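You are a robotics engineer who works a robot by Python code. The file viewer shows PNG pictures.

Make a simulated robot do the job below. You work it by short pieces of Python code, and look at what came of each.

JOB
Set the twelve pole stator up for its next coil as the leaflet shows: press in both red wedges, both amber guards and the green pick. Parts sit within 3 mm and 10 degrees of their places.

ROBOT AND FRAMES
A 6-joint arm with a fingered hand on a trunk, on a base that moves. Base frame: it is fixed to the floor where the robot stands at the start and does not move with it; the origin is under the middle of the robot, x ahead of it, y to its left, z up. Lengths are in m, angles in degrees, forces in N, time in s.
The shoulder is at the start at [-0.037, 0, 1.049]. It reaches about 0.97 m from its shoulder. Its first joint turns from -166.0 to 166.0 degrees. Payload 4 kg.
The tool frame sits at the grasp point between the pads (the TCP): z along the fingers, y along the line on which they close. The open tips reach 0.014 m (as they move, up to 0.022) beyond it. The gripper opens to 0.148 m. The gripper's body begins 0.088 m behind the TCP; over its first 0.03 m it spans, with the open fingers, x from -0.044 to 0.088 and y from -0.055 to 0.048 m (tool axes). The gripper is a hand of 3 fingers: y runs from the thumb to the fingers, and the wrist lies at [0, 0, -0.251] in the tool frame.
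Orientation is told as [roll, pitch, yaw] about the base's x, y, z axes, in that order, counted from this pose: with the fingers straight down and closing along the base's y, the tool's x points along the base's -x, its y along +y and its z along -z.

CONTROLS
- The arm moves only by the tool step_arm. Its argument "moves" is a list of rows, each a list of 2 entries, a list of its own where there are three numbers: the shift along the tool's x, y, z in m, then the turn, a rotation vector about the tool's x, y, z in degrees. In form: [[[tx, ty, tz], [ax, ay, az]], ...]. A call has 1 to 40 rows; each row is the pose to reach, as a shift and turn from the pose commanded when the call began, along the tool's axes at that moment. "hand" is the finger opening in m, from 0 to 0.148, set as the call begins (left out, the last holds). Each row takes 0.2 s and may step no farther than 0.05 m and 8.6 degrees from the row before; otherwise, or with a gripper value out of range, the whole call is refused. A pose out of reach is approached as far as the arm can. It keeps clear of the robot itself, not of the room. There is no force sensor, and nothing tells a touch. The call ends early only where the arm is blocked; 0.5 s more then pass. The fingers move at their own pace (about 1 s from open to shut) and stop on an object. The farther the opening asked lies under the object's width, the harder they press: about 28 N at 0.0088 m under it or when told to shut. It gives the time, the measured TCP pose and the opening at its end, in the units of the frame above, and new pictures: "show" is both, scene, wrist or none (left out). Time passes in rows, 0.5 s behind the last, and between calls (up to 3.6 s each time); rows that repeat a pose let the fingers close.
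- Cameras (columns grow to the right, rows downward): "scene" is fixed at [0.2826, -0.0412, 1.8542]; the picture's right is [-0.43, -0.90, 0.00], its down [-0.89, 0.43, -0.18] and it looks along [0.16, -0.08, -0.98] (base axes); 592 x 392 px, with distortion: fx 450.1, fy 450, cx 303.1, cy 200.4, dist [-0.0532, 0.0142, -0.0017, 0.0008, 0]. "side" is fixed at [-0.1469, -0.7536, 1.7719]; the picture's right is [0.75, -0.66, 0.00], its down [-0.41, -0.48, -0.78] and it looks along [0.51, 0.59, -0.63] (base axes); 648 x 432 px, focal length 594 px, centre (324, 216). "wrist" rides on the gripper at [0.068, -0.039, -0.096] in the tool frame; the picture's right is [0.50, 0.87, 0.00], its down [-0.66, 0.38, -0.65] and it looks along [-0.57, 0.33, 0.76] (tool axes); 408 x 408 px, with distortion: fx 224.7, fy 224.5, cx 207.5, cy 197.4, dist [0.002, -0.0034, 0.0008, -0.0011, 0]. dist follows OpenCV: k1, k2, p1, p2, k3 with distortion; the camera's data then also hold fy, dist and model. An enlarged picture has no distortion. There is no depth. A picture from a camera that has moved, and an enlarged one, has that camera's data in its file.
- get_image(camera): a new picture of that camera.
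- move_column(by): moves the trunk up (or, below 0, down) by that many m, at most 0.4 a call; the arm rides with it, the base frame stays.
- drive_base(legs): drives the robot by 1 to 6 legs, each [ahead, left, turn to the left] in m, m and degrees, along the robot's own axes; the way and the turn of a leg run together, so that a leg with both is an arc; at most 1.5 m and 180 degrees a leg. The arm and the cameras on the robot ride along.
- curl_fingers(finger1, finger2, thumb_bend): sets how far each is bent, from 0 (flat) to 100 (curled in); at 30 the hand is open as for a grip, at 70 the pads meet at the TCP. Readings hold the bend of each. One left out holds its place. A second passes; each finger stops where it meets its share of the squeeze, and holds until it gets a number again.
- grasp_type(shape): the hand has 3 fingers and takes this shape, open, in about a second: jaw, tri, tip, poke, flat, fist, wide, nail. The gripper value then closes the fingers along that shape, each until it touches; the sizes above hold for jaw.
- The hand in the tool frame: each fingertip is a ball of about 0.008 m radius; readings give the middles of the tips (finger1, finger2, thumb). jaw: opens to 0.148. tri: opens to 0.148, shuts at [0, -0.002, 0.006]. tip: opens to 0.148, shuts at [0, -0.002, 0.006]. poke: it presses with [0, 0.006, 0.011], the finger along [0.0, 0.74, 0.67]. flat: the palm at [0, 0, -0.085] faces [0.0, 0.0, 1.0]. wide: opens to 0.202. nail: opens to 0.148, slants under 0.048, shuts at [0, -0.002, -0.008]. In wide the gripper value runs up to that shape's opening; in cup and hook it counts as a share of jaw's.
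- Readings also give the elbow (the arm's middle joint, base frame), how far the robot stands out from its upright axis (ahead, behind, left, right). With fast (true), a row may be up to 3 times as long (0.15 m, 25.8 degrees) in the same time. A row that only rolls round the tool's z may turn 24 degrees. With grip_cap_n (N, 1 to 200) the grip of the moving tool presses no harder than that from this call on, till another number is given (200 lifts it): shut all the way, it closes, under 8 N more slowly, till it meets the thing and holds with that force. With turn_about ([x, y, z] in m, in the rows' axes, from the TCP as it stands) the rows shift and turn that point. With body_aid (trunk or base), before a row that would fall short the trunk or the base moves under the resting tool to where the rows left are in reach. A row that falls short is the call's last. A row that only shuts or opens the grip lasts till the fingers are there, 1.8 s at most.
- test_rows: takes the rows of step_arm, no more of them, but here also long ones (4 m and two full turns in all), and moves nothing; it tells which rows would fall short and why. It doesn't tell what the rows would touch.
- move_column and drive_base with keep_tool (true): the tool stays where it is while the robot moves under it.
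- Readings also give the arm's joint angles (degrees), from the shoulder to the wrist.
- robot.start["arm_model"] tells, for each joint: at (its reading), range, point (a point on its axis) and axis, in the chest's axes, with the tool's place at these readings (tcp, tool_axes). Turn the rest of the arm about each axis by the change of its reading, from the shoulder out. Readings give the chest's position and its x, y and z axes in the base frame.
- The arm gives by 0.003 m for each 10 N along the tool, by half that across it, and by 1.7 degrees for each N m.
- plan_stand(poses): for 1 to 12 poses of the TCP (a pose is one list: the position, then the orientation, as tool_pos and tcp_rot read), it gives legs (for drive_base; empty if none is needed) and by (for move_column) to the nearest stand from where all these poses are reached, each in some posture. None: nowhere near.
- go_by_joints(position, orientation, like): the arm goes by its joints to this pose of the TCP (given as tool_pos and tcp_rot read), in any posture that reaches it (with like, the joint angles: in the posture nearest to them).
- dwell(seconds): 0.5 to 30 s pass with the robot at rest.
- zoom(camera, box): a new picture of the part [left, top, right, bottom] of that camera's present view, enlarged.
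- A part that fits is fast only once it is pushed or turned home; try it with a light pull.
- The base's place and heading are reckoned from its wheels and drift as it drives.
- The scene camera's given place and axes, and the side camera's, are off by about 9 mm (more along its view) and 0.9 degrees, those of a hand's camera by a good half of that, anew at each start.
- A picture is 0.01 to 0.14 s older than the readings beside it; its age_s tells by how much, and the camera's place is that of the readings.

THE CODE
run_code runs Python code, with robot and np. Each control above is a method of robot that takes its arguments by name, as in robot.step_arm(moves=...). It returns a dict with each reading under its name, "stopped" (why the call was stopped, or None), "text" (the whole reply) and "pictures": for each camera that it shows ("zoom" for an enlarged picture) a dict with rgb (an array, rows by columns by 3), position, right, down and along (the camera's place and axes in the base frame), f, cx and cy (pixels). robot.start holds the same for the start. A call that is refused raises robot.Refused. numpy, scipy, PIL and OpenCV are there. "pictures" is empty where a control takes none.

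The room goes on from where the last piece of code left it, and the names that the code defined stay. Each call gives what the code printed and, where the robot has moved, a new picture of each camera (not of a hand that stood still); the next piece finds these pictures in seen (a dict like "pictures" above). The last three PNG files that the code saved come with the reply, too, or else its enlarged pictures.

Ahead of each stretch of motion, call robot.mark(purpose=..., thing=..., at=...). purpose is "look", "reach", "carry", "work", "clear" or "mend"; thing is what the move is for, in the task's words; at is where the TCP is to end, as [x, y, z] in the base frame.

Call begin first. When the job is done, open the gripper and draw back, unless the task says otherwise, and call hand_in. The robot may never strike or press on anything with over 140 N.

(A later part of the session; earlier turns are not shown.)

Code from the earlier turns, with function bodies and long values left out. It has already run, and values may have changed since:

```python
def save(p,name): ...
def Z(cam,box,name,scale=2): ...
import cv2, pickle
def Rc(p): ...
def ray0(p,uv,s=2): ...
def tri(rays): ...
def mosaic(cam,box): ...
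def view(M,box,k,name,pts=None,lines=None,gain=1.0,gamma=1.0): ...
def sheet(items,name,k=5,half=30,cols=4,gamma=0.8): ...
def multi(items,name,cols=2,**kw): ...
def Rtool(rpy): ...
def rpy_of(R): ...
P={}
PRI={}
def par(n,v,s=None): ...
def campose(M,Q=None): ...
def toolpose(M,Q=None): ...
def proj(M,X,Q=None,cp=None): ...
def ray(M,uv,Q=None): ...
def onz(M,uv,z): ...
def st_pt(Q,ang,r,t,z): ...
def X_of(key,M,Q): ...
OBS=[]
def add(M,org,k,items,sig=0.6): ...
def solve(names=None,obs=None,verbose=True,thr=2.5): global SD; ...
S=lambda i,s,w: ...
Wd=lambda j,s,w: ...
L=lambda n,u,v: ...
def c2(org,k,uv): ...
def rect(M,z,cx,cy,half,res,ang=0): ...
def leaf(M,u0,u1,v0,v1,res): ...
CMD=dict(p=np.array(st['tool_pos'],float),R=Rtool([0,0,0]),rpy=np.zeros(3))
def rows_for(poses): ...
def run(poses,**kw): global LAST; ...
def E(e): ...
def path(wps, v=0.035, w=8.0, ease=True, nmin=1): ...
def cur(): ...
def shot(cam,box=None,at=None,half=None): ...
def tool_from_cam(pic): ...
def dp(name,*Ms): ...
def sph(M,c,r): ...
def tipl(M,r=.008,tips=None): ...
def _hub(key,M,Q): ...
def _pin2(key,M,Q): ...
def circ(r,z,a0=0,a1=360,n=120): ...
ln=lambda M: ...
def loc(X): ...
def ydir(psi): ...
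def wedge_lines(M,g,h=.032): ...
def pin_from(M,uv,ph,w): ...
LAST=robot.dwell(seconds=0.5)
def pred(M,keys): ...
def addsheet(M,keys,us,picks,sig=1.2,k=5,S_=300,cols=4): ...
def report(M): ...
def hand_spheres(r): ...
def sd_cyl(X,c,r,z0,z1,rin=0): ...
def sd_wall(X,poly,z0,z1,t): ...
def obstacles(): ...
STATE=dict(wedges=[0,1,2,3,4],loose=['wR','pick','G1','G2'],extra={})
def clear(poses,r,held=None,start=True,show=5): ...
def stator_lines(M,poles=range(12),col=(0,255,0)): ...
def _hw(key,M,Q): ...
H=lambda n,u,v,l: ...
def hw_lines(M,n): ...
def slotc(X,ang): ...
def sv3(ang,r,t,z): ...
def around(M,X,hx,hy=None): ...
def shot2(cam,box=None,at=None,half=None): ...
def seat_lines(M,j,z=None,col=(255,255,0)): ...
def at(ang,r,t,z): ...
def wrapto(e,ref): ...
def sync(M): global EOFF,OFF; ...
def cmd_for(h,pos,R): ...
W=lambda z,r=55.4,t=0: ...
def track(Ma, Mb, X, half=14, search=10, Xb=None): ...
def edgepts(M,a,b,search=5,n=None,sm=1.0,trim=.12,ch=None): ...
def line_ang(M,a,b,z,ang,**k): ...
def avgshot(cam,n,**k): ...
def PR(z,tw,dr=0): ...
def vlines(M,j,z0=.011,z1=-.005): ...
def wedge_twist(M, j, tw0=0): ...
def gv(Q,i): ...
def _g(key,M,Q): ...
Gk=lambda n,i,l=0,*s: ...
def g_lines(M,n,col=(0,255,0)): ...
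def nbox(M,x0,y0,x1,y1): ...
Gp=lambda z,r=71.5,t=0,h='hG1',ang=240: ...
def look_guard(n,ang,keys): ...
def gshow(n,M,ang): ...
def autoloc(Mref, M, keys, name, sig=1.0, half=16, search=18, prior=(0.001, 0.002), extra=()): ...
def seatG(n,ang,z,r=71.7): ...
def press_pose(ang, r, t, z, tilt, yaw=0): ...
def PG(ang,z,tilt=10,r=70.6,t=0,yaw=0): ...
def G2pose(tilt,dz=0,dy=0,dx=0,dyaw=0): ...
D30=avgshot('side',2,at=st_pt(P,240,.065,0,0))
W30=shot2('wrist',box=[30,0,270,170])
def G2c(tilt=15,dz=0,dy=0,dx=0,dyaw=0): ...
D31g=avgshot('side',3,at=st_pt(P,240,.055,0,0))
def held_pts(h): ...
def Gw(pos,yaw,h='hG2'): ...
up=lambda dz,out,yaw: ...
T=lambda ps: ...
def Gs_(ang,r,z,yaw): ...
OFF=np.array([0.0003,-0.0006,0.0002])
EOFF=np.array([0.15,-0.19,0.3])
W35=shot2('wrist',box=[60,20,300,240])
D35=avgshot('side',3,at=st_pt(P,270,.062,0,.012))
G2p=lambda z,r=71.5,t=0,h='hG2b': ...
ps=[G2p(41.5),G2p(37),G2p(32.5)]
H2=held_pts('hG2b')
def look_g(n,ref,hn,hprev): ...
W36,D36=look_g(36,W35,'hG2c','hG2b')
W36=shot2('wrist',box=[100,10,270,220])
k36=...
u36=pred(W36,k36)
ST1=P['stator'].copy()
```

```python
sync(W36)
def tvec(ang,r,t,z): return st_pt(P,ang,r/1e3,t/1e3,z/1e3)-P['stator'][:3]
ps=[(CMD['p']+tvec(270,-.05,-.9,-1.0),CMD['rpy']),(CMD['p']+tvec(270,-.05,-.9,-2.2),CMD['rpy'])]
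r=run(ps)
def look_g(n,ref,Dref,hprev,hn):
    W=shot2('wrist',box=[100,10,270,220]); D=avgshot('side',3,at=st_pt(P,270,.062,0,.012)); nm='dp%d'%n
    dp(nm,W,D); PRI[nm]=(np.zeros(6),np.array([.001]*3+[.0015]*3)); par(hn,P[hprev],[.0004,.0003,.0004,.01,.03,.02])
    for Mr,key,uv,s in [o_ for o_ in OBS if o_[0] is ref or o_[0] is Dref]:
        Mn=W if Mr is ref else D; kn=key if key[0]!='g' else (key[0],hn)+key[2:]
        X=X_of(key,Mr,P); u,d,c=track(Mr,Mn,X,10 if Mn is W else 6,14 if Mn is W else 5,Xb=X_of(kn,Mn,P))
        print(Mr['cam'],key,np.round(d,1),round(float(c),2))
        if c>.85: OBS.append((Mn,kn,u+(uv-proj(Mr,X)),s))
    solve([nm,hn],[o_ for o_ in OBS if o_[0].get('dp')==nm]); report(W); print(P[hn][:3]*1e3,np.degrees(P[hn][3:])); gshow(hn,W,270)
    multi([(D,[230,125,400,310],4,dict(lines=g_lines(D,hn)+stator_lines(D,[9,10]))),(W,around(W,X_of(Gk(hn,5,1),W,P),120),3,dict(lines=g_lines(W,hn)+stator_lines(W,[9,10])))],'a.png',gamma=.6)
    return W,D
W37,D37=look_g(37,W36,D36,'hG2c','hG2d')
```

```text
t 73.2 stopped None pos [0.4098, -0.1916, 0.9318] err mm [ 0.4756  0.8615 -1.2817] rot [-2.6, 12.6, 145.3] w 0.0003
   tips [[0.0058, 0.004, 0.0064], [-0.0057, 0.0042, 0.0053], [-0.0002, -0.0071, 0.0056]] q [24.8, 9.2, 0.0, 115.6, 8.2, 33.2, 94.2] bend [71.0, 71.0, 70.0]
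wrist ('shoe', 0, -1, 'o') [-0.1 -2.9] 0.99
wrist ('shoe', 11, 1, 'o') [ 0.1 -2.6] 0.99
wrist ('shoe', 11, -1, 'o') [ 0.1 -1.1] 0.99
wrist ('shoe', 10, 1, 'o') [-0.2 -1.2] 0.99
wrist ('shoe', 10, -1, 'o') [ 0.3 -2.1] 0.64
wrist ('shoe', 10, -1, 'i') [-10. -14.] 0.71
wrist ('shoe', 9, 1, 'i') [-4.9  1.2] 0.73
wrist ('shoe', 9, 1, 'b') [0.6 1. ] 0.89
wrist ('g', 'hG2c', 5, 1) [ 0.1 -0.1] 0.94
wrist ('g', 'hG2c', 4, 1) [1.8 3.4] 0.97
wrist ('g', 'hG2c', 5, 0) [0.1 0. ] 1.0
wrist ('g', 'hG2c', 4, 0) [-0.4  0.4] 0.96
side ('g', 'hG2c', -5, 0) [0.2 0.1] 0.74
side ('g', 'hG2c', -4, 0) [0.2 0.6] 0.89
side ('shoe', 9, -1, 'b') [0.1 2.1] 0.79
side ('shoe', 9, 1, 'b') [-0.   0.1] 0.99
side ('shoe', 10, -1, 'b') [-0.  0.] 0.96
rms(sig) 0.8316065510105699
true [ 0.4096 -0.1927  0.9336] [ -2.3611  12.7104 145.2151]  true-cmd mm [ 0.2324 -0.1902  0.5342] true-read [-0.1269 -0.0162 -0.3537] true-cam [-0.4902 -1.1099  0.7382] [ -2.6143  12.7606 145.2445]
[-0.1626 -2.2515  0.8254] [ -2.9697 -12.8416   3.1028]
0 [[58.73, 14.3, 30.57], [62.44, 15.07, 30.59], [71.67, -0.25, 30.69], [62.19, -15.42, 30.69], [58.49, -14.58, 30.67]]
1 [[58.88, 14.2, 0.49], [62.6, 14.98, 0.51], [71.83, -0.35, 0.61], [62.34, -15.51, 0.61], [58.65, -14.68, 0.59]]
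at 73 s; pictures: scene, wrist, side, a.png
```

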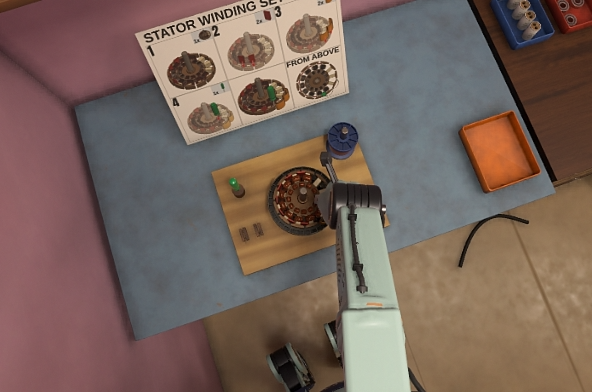

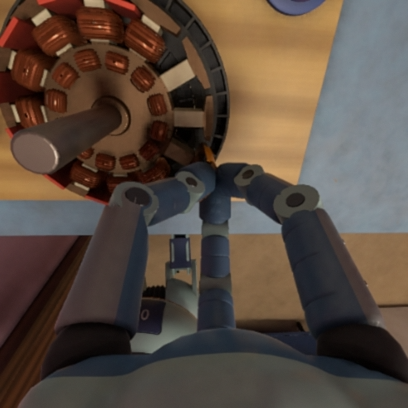

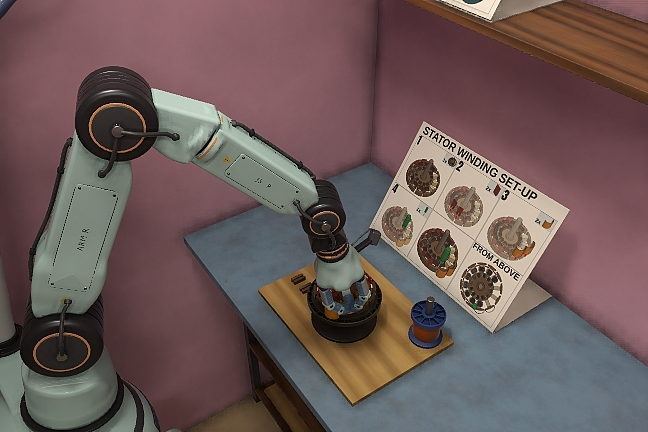

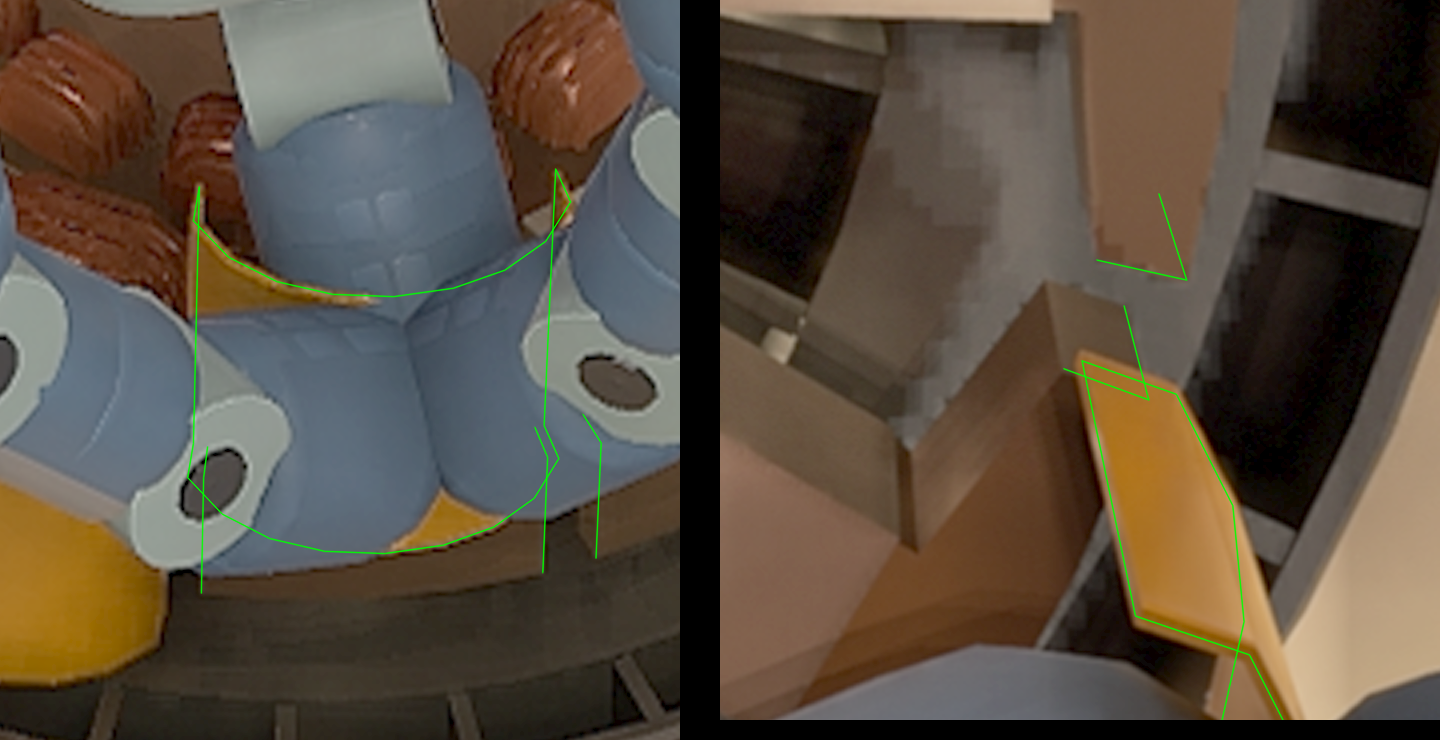

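```python
gshow('hG2c',W37,270)
ps=[(CMD['p']+tvec(270,-.1,.1,-z),CMD['rpy']) for z in (1.5,3.5,6)]
r=run(ps)
P['hG2d']=P['hG2c'].copy()
W38,D38=look_g(38,W36,D36,'hG2c','hG2e')
```

```text
0 [[58.73, 14.29, 30.51], [62.45, 15.07, 30.51], [71.68, -0.25, 30.52], [62.19, -15.42, 30.53], [58.49, -14.58, 30.53]]
1 [[58.72, 14.28, 0.43], [62.43, 15.05, 0.43], [71.66, -0.27, 0.43], [62.17, -15.44, 0.45], [58.47, -14.6, 0.45]]
t 74.0 stopped None pos [0.4097, -0.1915, 0.9257] err mm [ 0.2355  0.9423 -1.3817] rot [-2.6, 12.7, 145.3] w 0.0003
   tips [[0.0058, 0.004, 0.0064], [-0.0057, 0.0042, 0.0053], [-0.0002, -0.0071, 0.0056]] q [24.8, 9.8, 0.0, 115.9, 8.3, 32.2, 94.0] bend [71.0, 71.0, 70.0]
wrist ('shoe', 0, -1, 'o') [-0.4 -6. ] 0.99
wrist ('shoe', 11, 1, 'o') [-0.4 -5.6] 0.98
wrist ('shoe', 11, -1, 'o') [ 0.3 -2.9] 0.99
wrist ('shoe', 10, 1, 'o') [ 0.2 -2.7] 0.98
wrist ('shoe', 10, -1, 'o') [ 0.1 -0.4] 0.58
wrist ('shoe', 10, -1, 'i') [ -3. -14.] 0.75
wrist ('shoe', 9, 1, 'i') [-4.9 -0. ] 0.76
wrist ('shoe', 9, 1, 'b') [ 0.1 -1.2] 0.51
wrist ('g', 'hG2c', 5, 1) [ 4. 14.] 0.81
wrist ('g', 'hG2c', 4, 1) [ 7. 14.] 0.93
wrist ('g', 'hG2c', 5, 0) [0.3 0. ] 0.97
wrist ('g', 'hG2c', 4, 0) [-1.1 -0.6] 0.94
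side ('g', 'hG2c', -5, 0) [-0.2  1.6] 0.44
side ('g', 'hG2c', -4, 0) [-0.3  2.8] 0.86
side ('shoe', 9, -1, 'b') [ 5. -2.] 0.3
side ('shoe', 9, 1, 'b') [ 5. -1.] 0.64
side ('shoe', 10, -1, 'b') [-4.2  0.1] 0.47
rms(sig) 0.686980306347599
true [ 0.4095 -0.1927  0.9272] [ -2.3562  12.72   145.2366]  true-cmd mm [ 0.0815 -0.2165  0.1552] true-read [-0.2778 -0.0426 -0.7327] true-cam [ 0.3054 -1.1266  1.4079] [ -2.653   12.6662 145.2919]
[-0.2192 -1.9325  0.7764] [ -5.3041 -14.4873   2.2526]
0 [[58.92, 14.08, 23.26], [62.62, 14.9, 23.41], [72.01, -0.3, 24.33], [62.69, -15.57, 24.35], [58.99, -14.78, 24.15]]
1 [[60.37, 13.17, -6.77], [64.07, 13.99, -6.62], [73.45, -1.22, -5.7], [64.14, -16.49, -5.68], [60.44, -15.7, -5.89]]
at 74 s; pictures: scene, wrist, side, a.png
```

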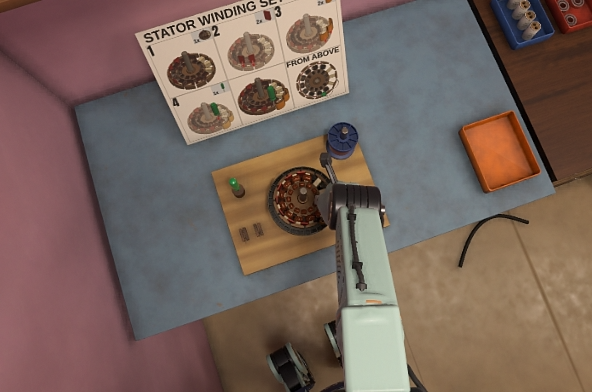

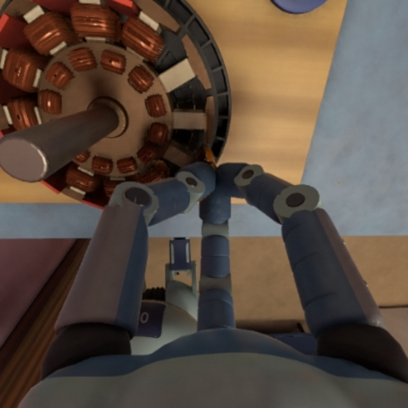

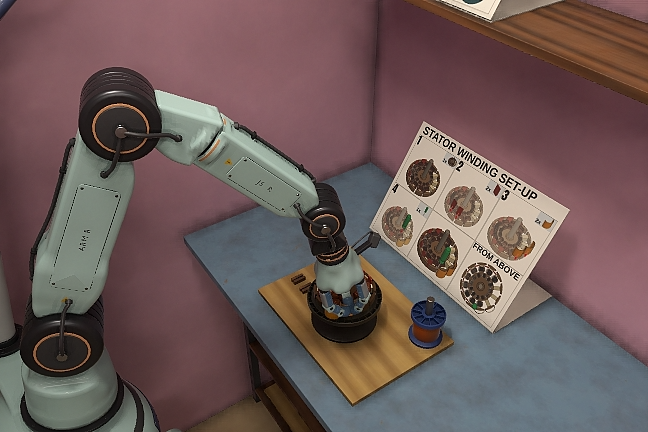

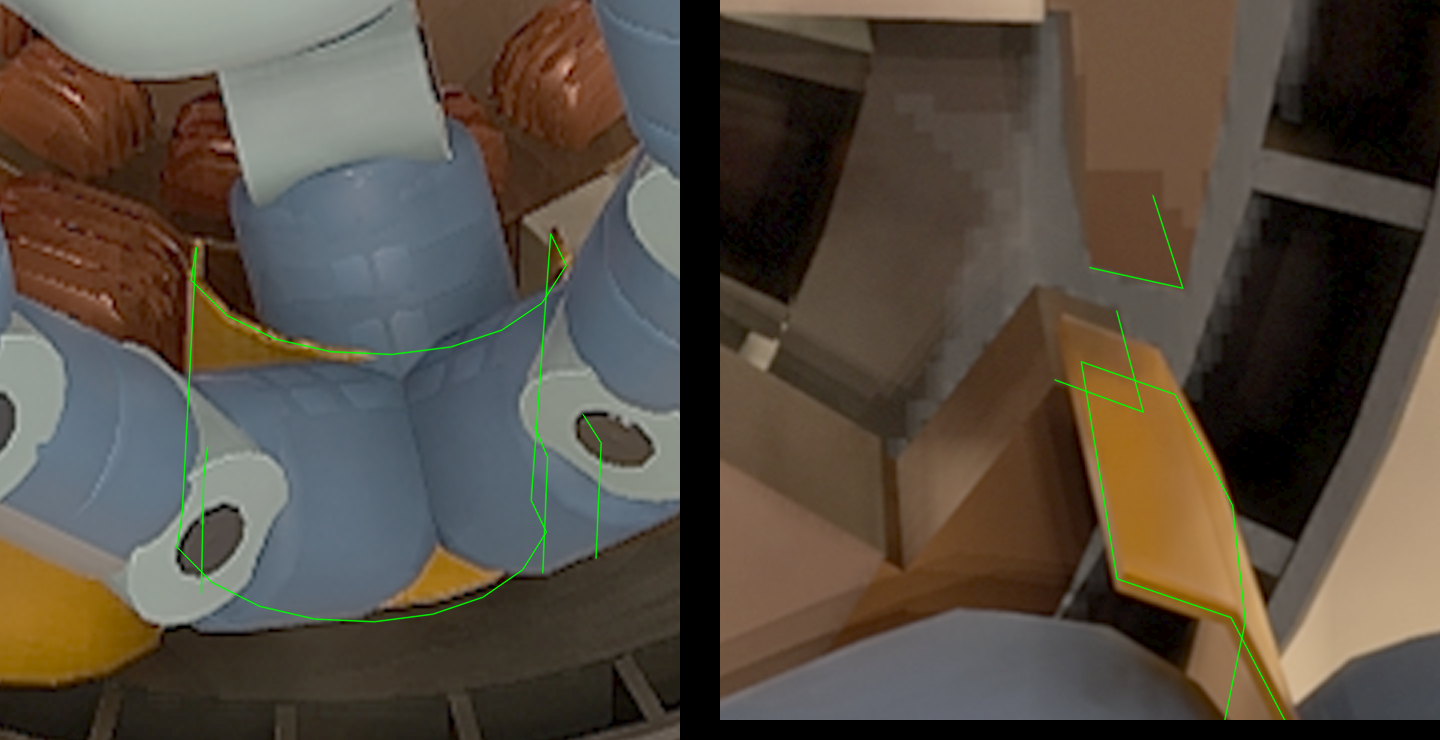

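```python
OBS[:]=[o_ for o_ in OBS if not(o_[0].get('dp') in('dp38','dp37') and o_[1][0]=='g')]
hn='hG2c'; gshow(hn,W38,270)
multi([(D38,[230,125,400,310],4,dict(lines=g_lines(D38,hn))),(W38,around(W38,X_of(Gk(hn,5,1),W38,P)-[0,0,0],120),3,dict(lines=g_lines(W38,hn)))],'a.png',gamma=.6)
sync(W38)
for z in (21,19,18): clear(T([(CMD['p']+[0,0,(z-24.1)/1e3],CMD['rpy'])]),12,start=False)
```

```text
0 [[58.74, 14.29, 24.14], [62.45, 15.06, 24.13], [71.69, -0.26, 24.14], [62.21, -15.43, 24.15], [58.51, -14.59, 24.15]]
1 [[58.73, 14.27, -5.95], [62.44, 15.05, -5.95], [71.68, -0.27, -5.94], [62.19, -15.44, -5.93], [58.49, -14.61, -5.93]]
clearance: [('coils', 2.3, 'row0', 'sph62'), ('stator', 6.2, 'row0', 'sph62'), ('G1s', 9.1, 'row0', 'sph62'), ('shaft', 11.8, 'row0', 'sph48'), ('plate', 24.0, 'row0', 'sph41')]
clearance: [('coils', 1.0, 'row0', 'sph62'), ('stator', 4.2, 'row0', 'sph62'), ('G1s', 8.5, 'row0', 'sph62'), ('shaft', 11.8, 'row0', 'sph48'), ('plate', 22.0, 'row0', 'sph41')]
clearance: [('coils', 0.4, 'row0', 'sph62'), ('stator', 3.2, 'row0', 'sph62'), ('G1s', 8.2, 'row0', 'sph61'), ('shaft', 11.8, 'row0', 'sph48'), ('plate', 21.0, 'row0', 'sph41')]
at 74 s; pictures: a.png
```

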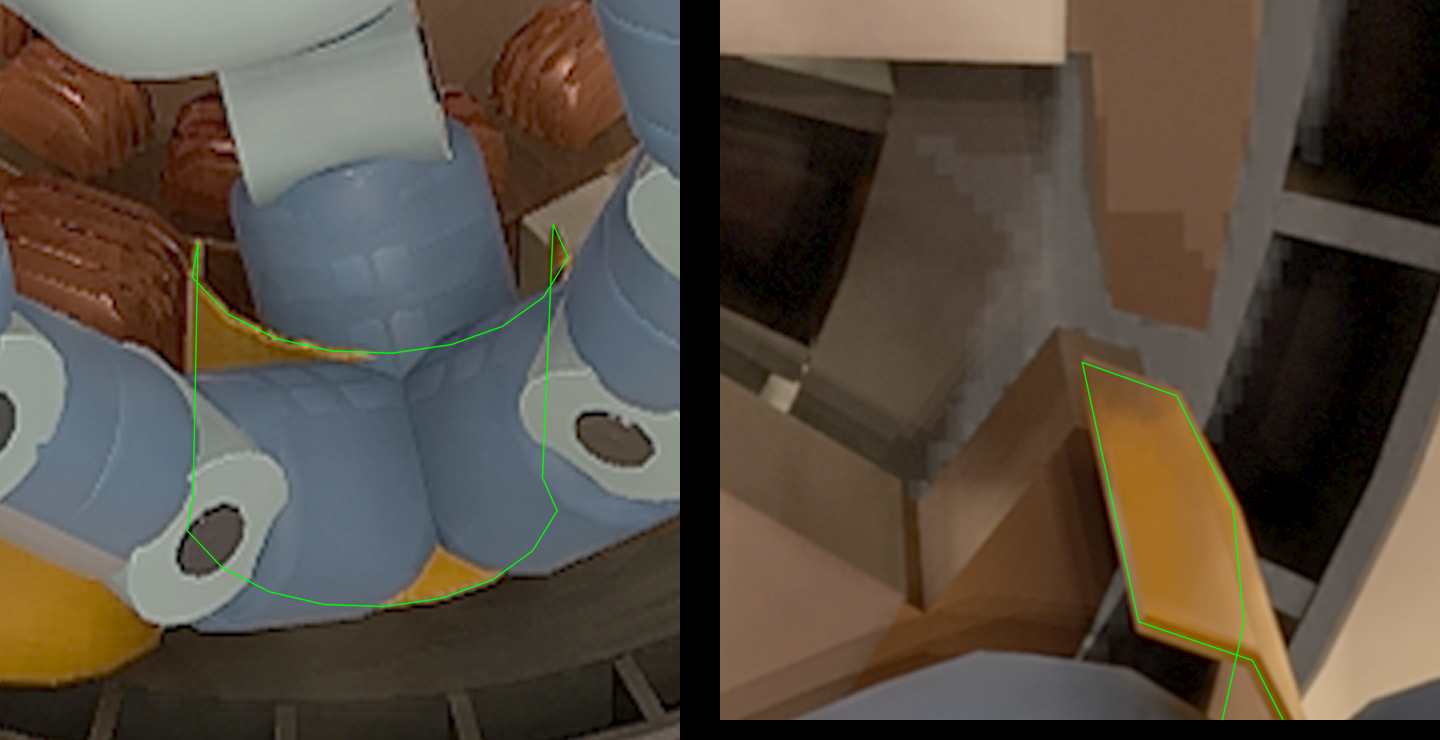

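```python
ps=[(CMD['p']+tvec(270,0,.1,-z),CMD['rpy']) for z in (2.5,5,6)]
r=run(ps)
r=run([(CMD['p'],CMD['rpy'])],hand=0.009)
W39=shot2('wrist',box=[100,10,270,220]); D39=avgshot('side',3,at=st_pt(P,270,.062,0,.012))
seatG('G2t',270,10.6); seatG('G2s',270,9.2)
multi([(D39,[230,125,400,330],4,dict(lines=g_lines(D39,'G2t'))),(W39,around(W39,X_of(Gk('G2t',4,0),W39,P),135),3,dict(lines=g_lines(W39,'G2t')+stator_lines(W39,[10])))],'a.png',gamma=.6)
```

```text
t 74.8 stopped None pos [0.4102, -0.1916, 0.9209] err mm [ 0.6559  0.9028 -0.1817] rot [-2.6, 12.7, 145.1] w 0.0003
   tips [[0.0058, 0.004, 0.0064], [-0.0057, 0.0042, 0.0053], [-0.0002, -0.0071, 0.0056]] q [24.7, 10.6, 0.0, 116.0, 8.5, 31.4, 93.9] bend [71.0, 71.0, 70.0]
t 76.0 stopped None pos [0.4102, -0.1917, 0.9212] err mm [0.6559 0.8028 0.1183] rot [-2.7, 12.8, 145.2] w 0.0087
   tips [[0.0097, 0.0065, 0.0058], [-0.0099, 0.0057, 0.006], [-0.0005, -0.0118, 0.0055]] q [24.7, 10.5, 0.0, 116.0, 8.5, 31.4, 93.9] bend [68.0, 68.0, 68.0]
at 76 s; pictures: scene, wrist, side, a.png
```

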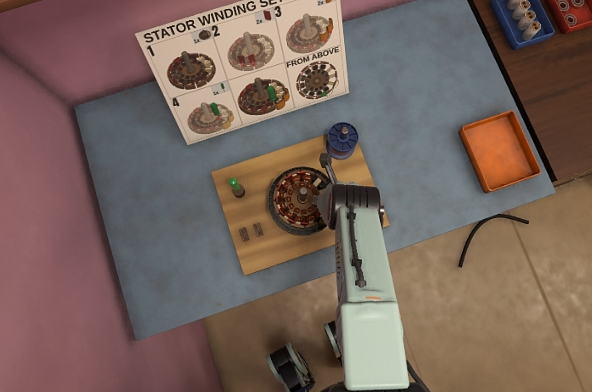

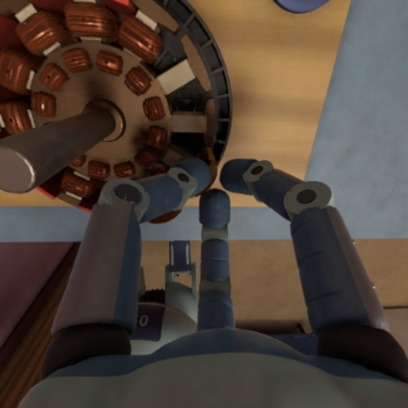

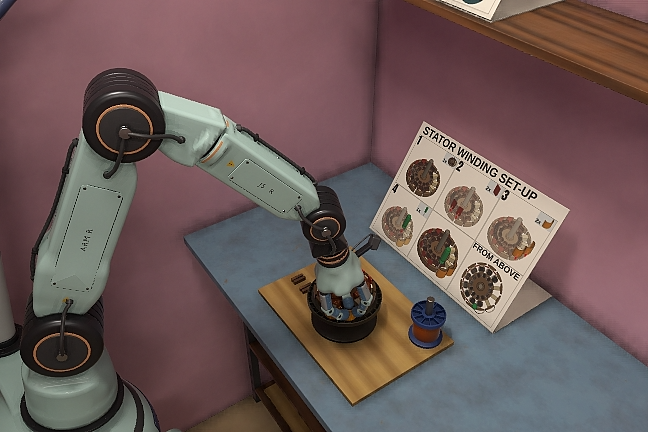

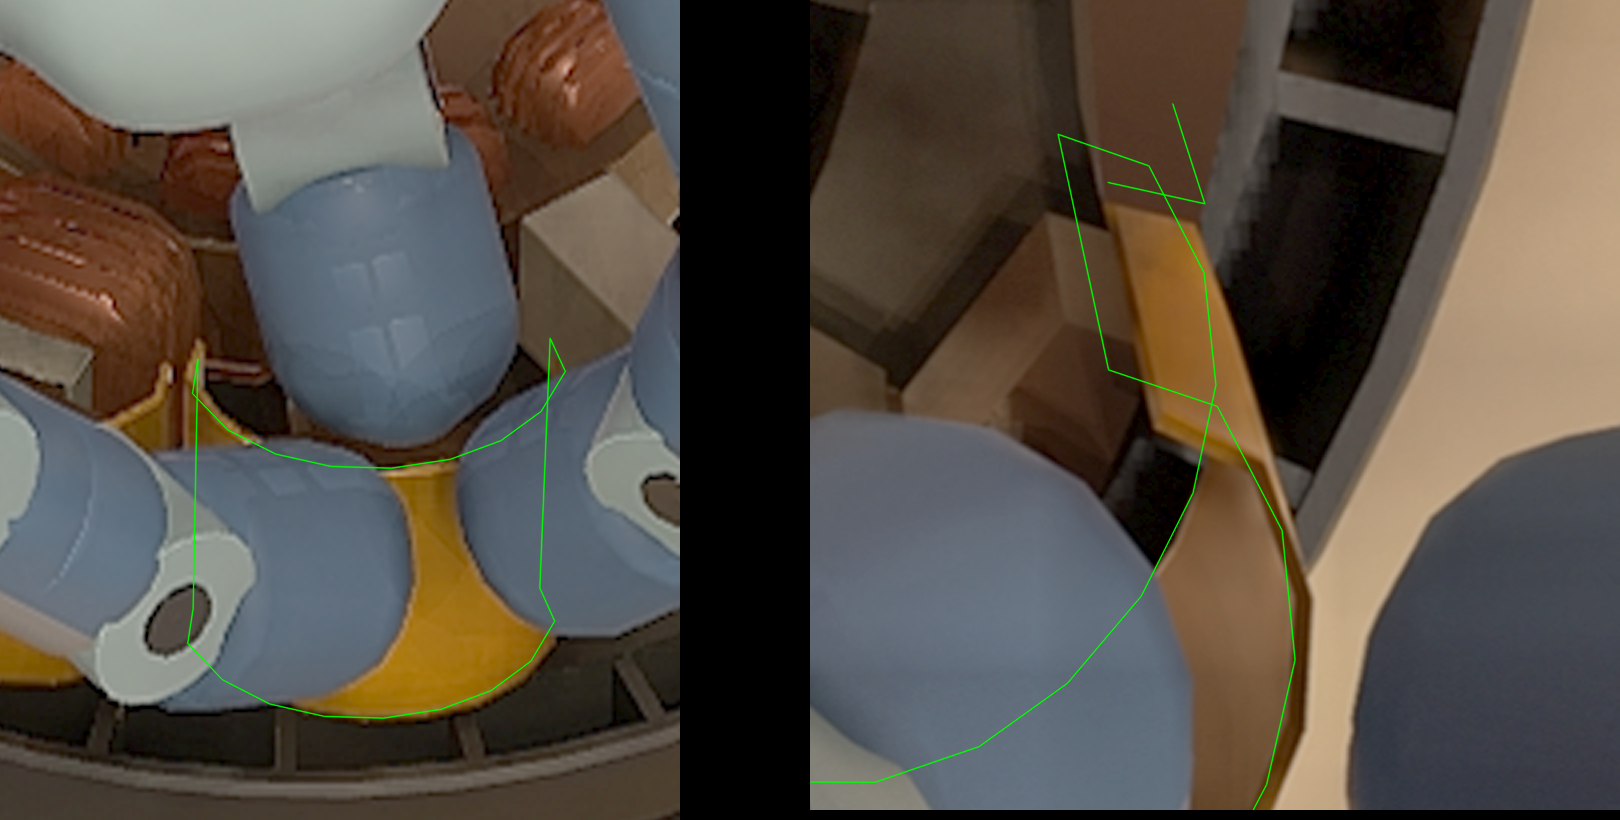

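```python
autoloc(W38,W39,[S(0,-1,'o'),S(11,1,'o'),S(11,-1,'o'),S(10,1,'o')],'dp39',extra=(D39,),half=12,search=12,prior=(.0005,.001))
view(W39,around(W39,X_of(Gk('G2t',3,0),W39,P),175),3,'a.png',gamma=.55); print(around(W39,X_of(Gk('G2t',3,0),W39,P),175))
view(D39,[245,195,385,320],7,'b.png',gamma=.6)
```

```text
[0.99, 0.99, 0.99, 0.99]
rms(sig) 0.11333835777544325
true [ 0.4103 -0.193   0.9212] [ -2.3569  12.7227 145.2328]  true-cmd mm [ 0.7545 -0.4759  0.1437] true-read [ 0.673  -0.2594 -0.0116] true-cam [ 0.0802 -2.1544  0.2388] [ -2.6742  12.5774 145.2097]
[519, 765, 869, 1115]
at 76 s; pictures: a.png, b.png
```

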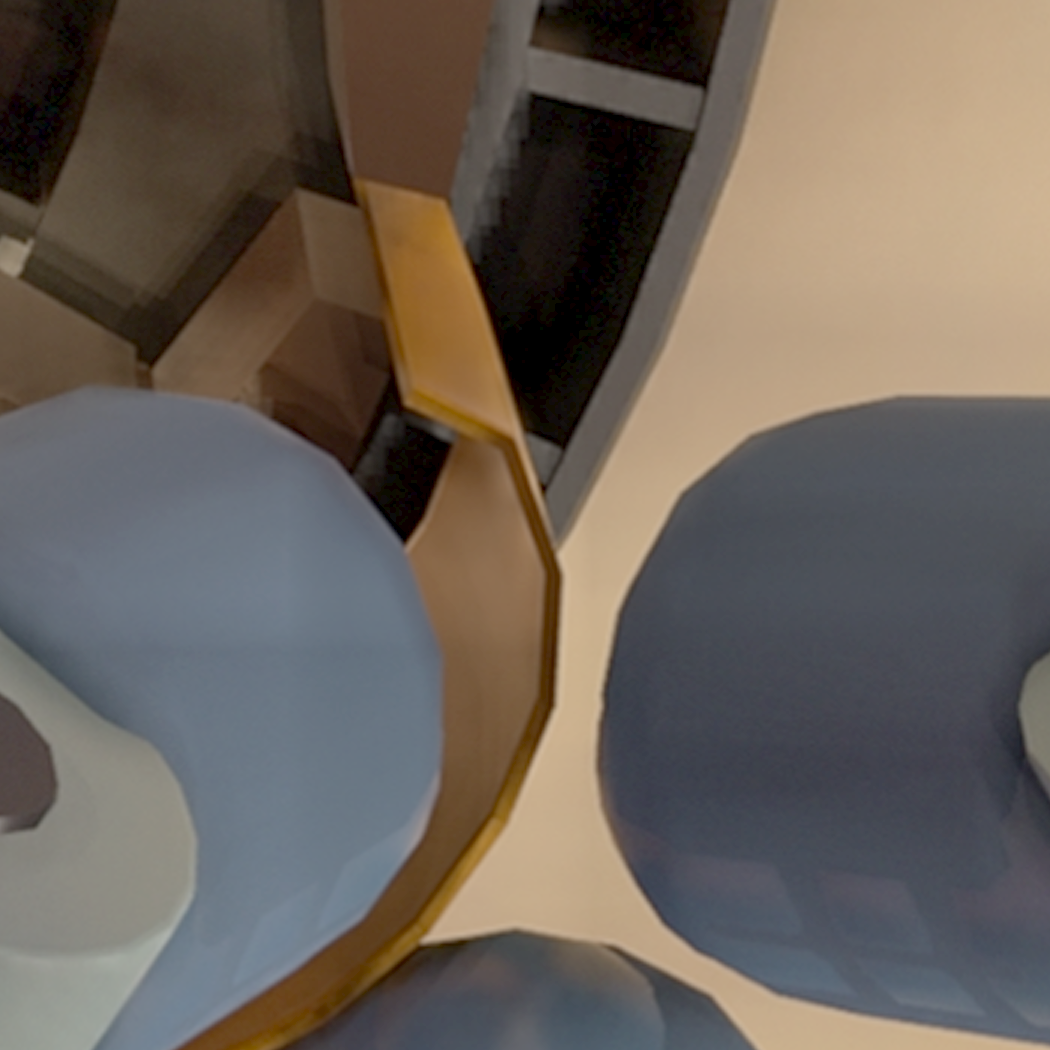

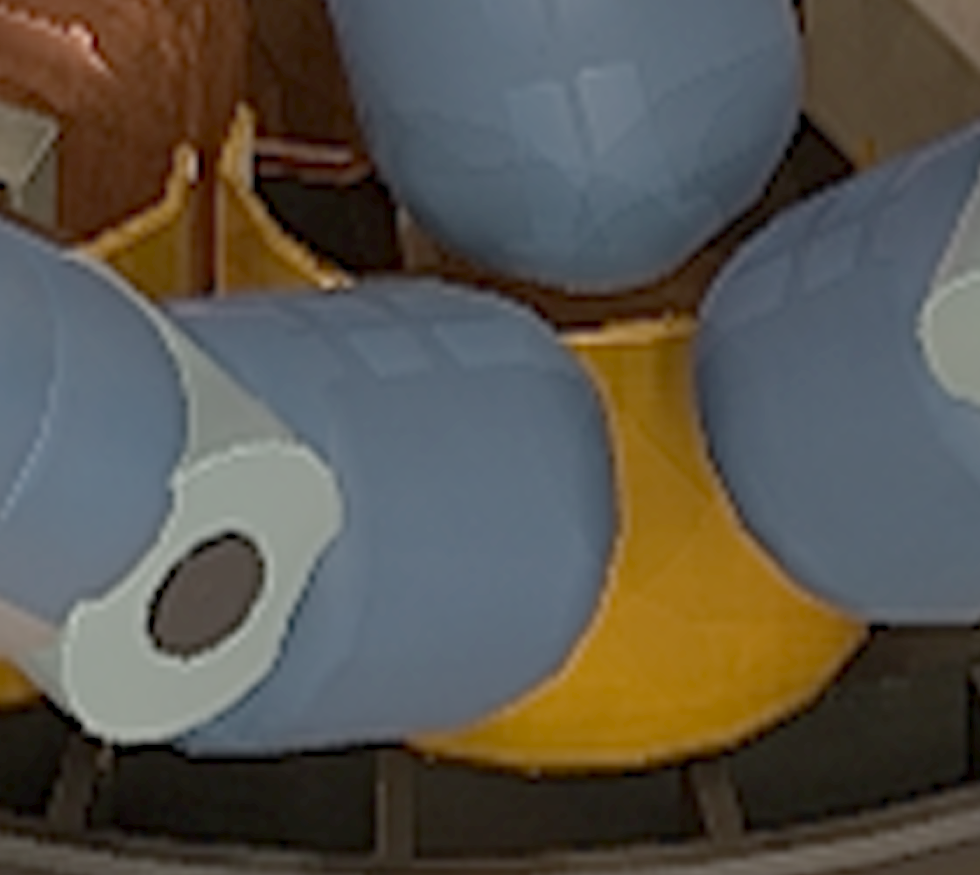

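```python
P['G2d']=P['G2t'].copy(); PRI['G2d']=(P['G2d'].copy(),np.array([.003,.003,.003,.3]))
add(W39,[519,765],3,[(Gk('G2d',5,0),(407,396)),(Gk('G2d',4,0),(507,443)),(Gk('G2d',3,0),(553,574)),(Gk('G2d',2,0),(547,706)),(Gk('G2d',1,0),(503,818)),(Gk('G2d',0,0),(421,932))],sig=1.2)
add(D39,[245,195],7,[(Gk('G2d',-5,0),(244,110)),(Gk('G2d',-4,0),(227,172)),(Gk('G2d',5,0),(870,146))],sig=.7)
solve(['G2d','dp39'],[o_ for o_ in OBS if o_[0].get('dp')=='dp39']); gshow('G2d',W39,270)
print('twist',np.degrees(P['G2d'][3]-P['G2t'][3]),np.degrees(SD['G2d'][3]))
multi([(D39,[245,195,385,320],5,dict(lines=g_lines(D39,'G2d'))),(W39,[519,765,869,1115],2,dict(lines=g_lines(W39,'G2d')))],'a.png',gamma=.6)
```

```text
rms(sig) 0.4874563237064712
0 [[60.78, 14.54, 10.23], [64.56, 14.82, 10.23], [71.68, -1.59, 10.23], [60.27, -15.37, 10.23], [56.71, -14.05, 10.23]]
1 [[60.78, 14.54, -19.85], [64.56, 14.82, -19.85], [71.68, -1.59, -19.85], [60.27, -15.37, -19.85], [56.71, -14.05, -19.85]]
twist -8.082711611666326 0.35915820358636397
at 76 s; pictures: a.png
```

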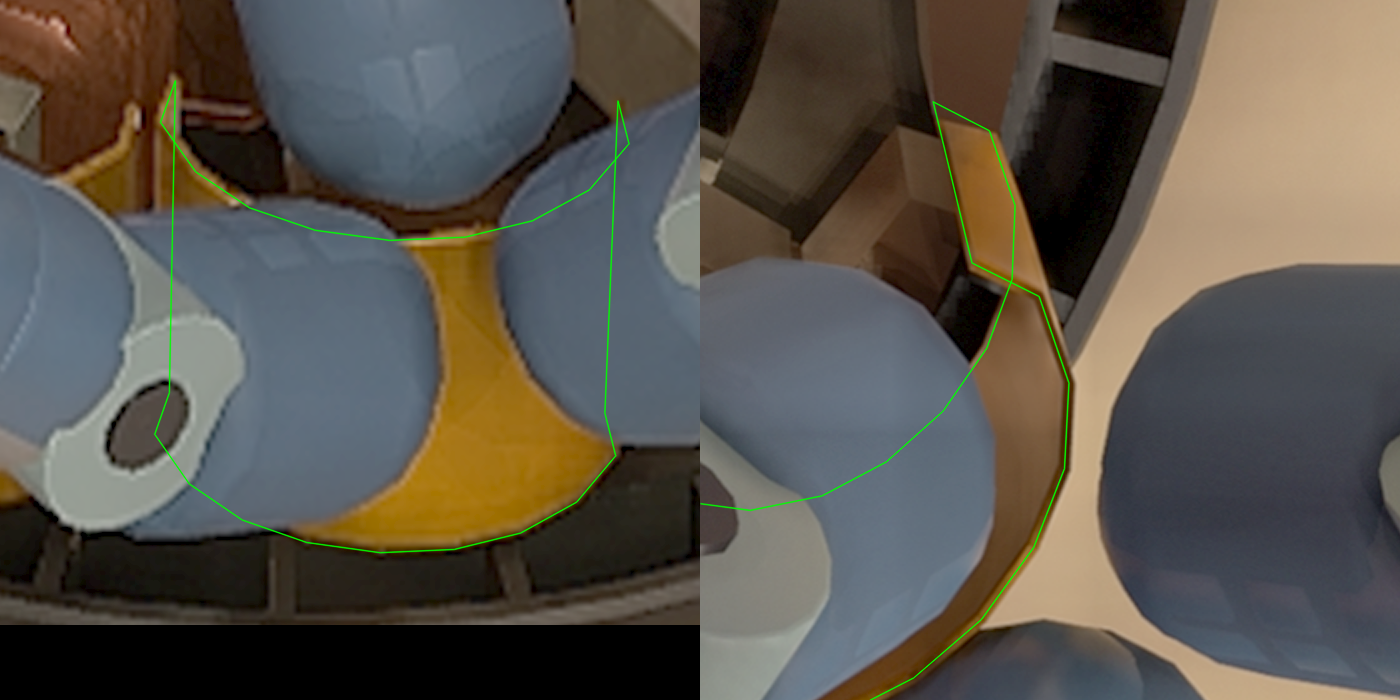

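```python
kk=[Gk('Gs',i,0) for i in(-5,-4,4,5)]; uu=pred(D31g,kk)
k2=[Gk('Gs',i,0) for i in(-5,-4,4,5)]; u2=pred(W30,k2)
k3=[S(9,1,'o'),S(10,-1,'o'),S(10,1,'o'),S(11,-1,'o')]; u3=pred(W30,k3)
sheet([(D31g,u) for u in uu]+[(W30,u) for u in u2]+[(W30,u) for u in u3],'a.png',k=7.5,half=20,gamma=.6)
print(np.degrees(P['Gd'][3]-P['Gs'][3]))
```

```text
1.8843054799360044
at 76 s; pictures: a.png
```

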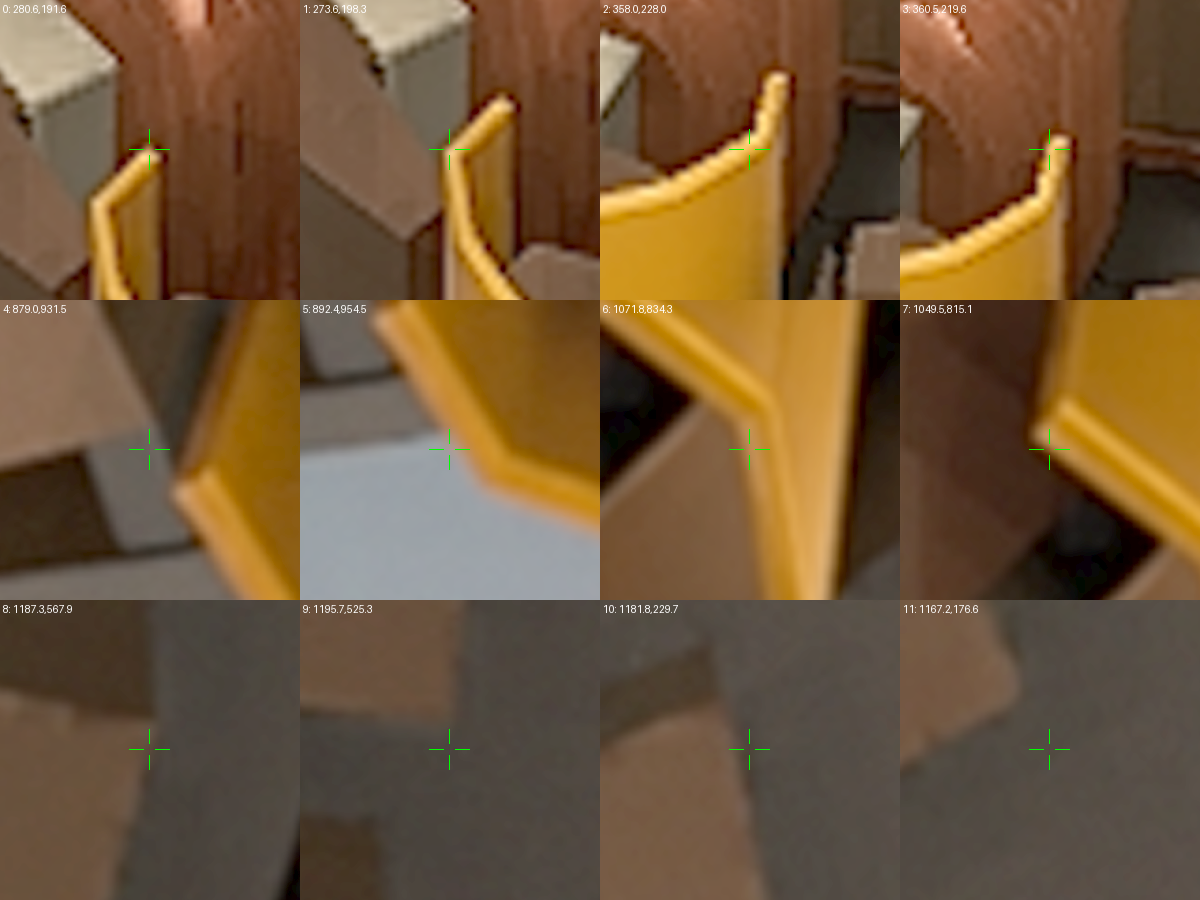

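```python
sync(W39); OFF[:]=[0.0004,-0.0003,0.0002]
STATE['extra']['G2s']=([X_of(Gk('G2d',i,0),None,P) for i in range(-5,6)],P['stator'][2]-.021,P['stator'][2]+.0103)
Pq=lambda z,tilt=10:PG(270,z,tilt=tilt,t=-.8)
e0=CMD['rpy'].copy(); pe,ee=Pq(16.5)
ps=[(CMD['p']+[0,0,.006],e0+(ee-e0)*.1),((CMD['p']+pe)/2+[0,0,.0045],e0+(ee-e0)*.45),(pe-(pe-CMD['p'])*.1+[0,0,.001],e0+(ee-e0)*.85)]
for p,e in ps+[(pe,ee)]: print(np.round(slotc(p+OFF,270),1),np.round(e,1))
clear(T(ps),11.8,start=False)
ps2=[Pq(z) for z in(15.5,14.5,11.5,8,4.5,2.2)]
clear(T(ps2[:3]),7,start=False)
```

```text
[73.8  0.2 25.1] [  -3.3   11.6 -215. ]
[70.8 -0.3 30.8] [  -5.9    7.1 -215.9]
[68.4 -0.7 33.1] [  -8.9    1.9 -216.9]
[67.8 -0.8 33.6] [ -10.     0.  -217.3]
clearance: [('G2s', 1.8, 'row0', 'sph41'), ('coils', 5.8, 'row0', 'sph62'), ('shaft', 8.8, 'row1', 'sph48'), ('G1s', 10.8, 'row1', 'sph41'), ('stator', 11.0, 'row0', 'sph62')]
clearance: [('G2s', 1.2, 'row1', 'sph20'), ('coils', 7.6, 'row1', 'sph62'), ('G1s', 8.0, 'row1', 'sph41'), ('shaft', 9.7, 'row0', 'sph48'), ('stator', 12.7, 'row1', 'sph20')]
at 76 s; pictures: none, as the robot has not moved
```

```python
robot.mark(purpose='work',thing='second amber guard',at=Pq(2.2)[0].tolist())
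r=run(ps)
r=run([Pq(z) for z in(16,14.5,11.5,8,4.5,2.2)],hand=0.0)
D40=avgshot('side',3,at=st_pt(P,270,.062,0,.012)); W40=shot2('wrist',box=[100,10,270,220])
P['G2e']=P['G2d'].copy(); P['G2e'][2]=P['stator'][2]+.009
multi([(D40,[200,190,400,330],3.5,dict(lines=g_lines(D40,'G2e'))),(D40,[200,190,400,330],3.5,dict(lines=g_lines(D40,'G2d',(255,0,255))))],'a.png',gamma=.6)
```

```text
t 77.0 stopped None pos [0.4134, -0.1869, 0.9345] err mm [ 1.3415  0.7363 -0.6203] rot [-9.1, 1.9, 143.2] w 0.0082
   tips [[0.0115, 0.0054, 0.0057], [-0.0106, 0.0069, 0.0056], [-0.0005, -0.0118, 0.0055]] q [28.7, 14.1, 0.0, 107.3, 18.4, 47.8, 86.4] bend [68.0, 67.0, 68.0]
t 78.3 stopped None pos [0.4105, -0.1871, 0.9283] err mm [-1.8379 -0.0044  7.0309] rot [-10.1, 0.0, 142.7] w 0.0002
   tips [[0.006, 0.0024, 0.0058], [-0.0046, 0.0038, 0.006], [-0.0002, -0.0072, 0.0057]] q [29.4, 15.9, 0.0, 106.1, 19.8, 49.2, 85.4] bend [70.0, 71.0, 70.0]
at 78 s; pictures: scene, wrist, side, a.png
```

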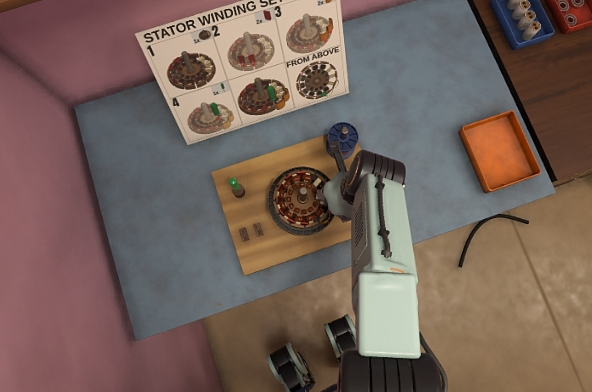

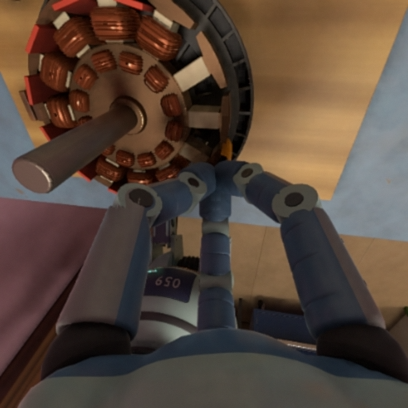

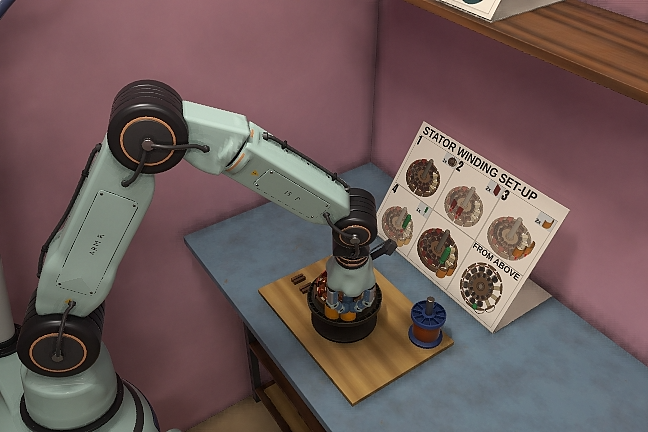

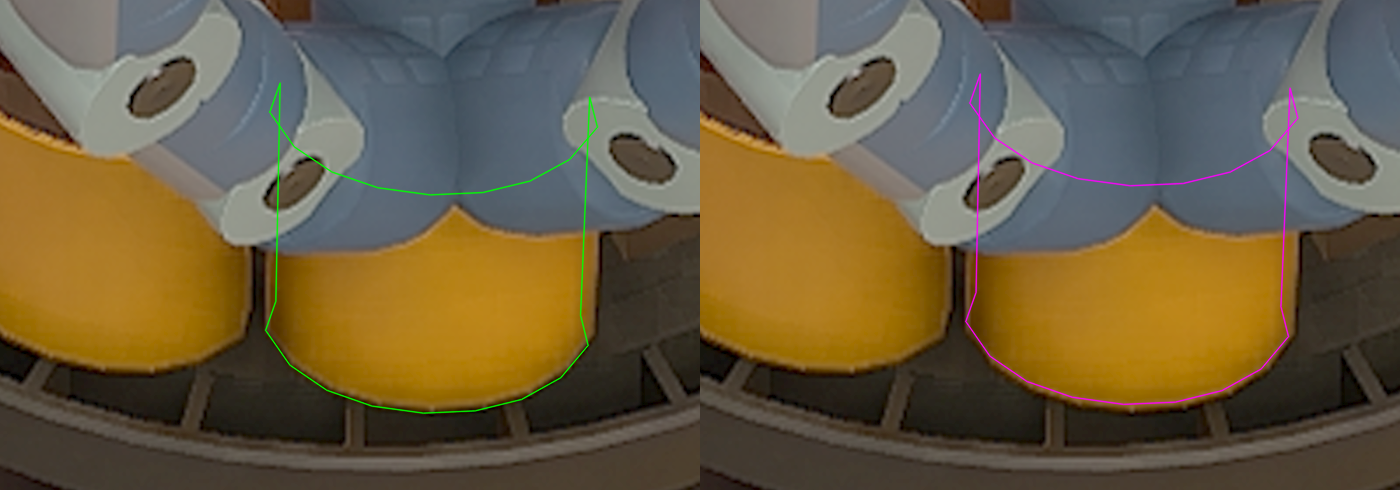

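```python
for nm,X in (('plate rib',st_pt(P,265,.073,0,-.021)),('plate rib2',st_pt(P,275,.073,0,-.021)),('plate rib3',st_pt(P,305,.073,0,-.021)),('G2 bottom',X_of(Gk('G2d',1,1),D39,P)),('G2 bottom2',X_of(Gk('G2d',2,1),D39,P))):
    print(nm,track(D39,D40,X,8,5)[1:])
def prof(M,X,n=8):
    u=proj(M,X); im=M['rgb'].astype(np.float32); y=im[...,0]-im[...,2]
    pr=cv2.getRectSubPix(y,(7,2*n+1),(float(u[0]-.5),float(u[1]-.5))).mean(1)
    a,b=pr[:3].mean(),pr[-3:].mean(); return round(float(((pr-b)/(a-b)).sum()-n-.5),2)
for nm,M in(('D39',D39),('D40',D40)):
    print(nm,'G2',[prof(M,(X_of(Gk('G2d',i,1),M,P)+X_of(Gk('G2d',i+1,1),M,P))/2) for i in(0,1,2)])
for nm,M in(('D30',D30),('D31g',D31g),('D35',D35),('D40',D40)):
    print(nm,'G1',[prof(M,(X_of(Gk('Gs',i,1),M,P)+X_of(Gk('Gs',i+1,1),M,P))/2) for i in(0,1,2)])
print('px per mm',proj(D40,P['G2d'][:3]-[0,0,.001])-proj(D40,P['G2d'][:3]))
k40=[S(0,-1,'o'),S(11,1,'o'),S(11,-1,'o'),S(10,1,'o'),S(10,-1,'o'),Gk('G2e',5,0),Gk('G2e',4,0),Gk('G2e',3,0)]
W40['pose']=(np.array(LAST['tool_pos'])+[0,-.0005,0],W40['pose'][1]); u40=pred(W40,k40)
sheet([(W40,u) for u in u40],'a.png',k=5,half=30,gamma=.55)
```

```text
plate rib (array([-0.2364,  1.3231]), np.float32(0.68742275))
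plate rib2 (array([1.0394, 1.0495]), np.float32(0.91644025))
plate rib3 (array([0.0988, 0.0916]), np.float32(0.98940015))
G2 bottom (array([-0.11,  1.88]), np.float32(0.9934346))
G2 bottom2 (array([-0.4635,  1.7177]), np.float32(0.9906029))
D39 G2 [-1.32, -1.13, -0.88]
D40 G2 [-0.06, 0.09, 0.01]
D30 G1 [-1.51, -1.43, -1.27]
D31g G1 [-1.54, -1.59, -1.33]
D35 G1 [-1.55, -1.39, -1.28]
D40 G1 [-1.6, -1.47, -1.25]
px per mm [-0.0644  2.1089]
at 78 s; pictures: a.png
```

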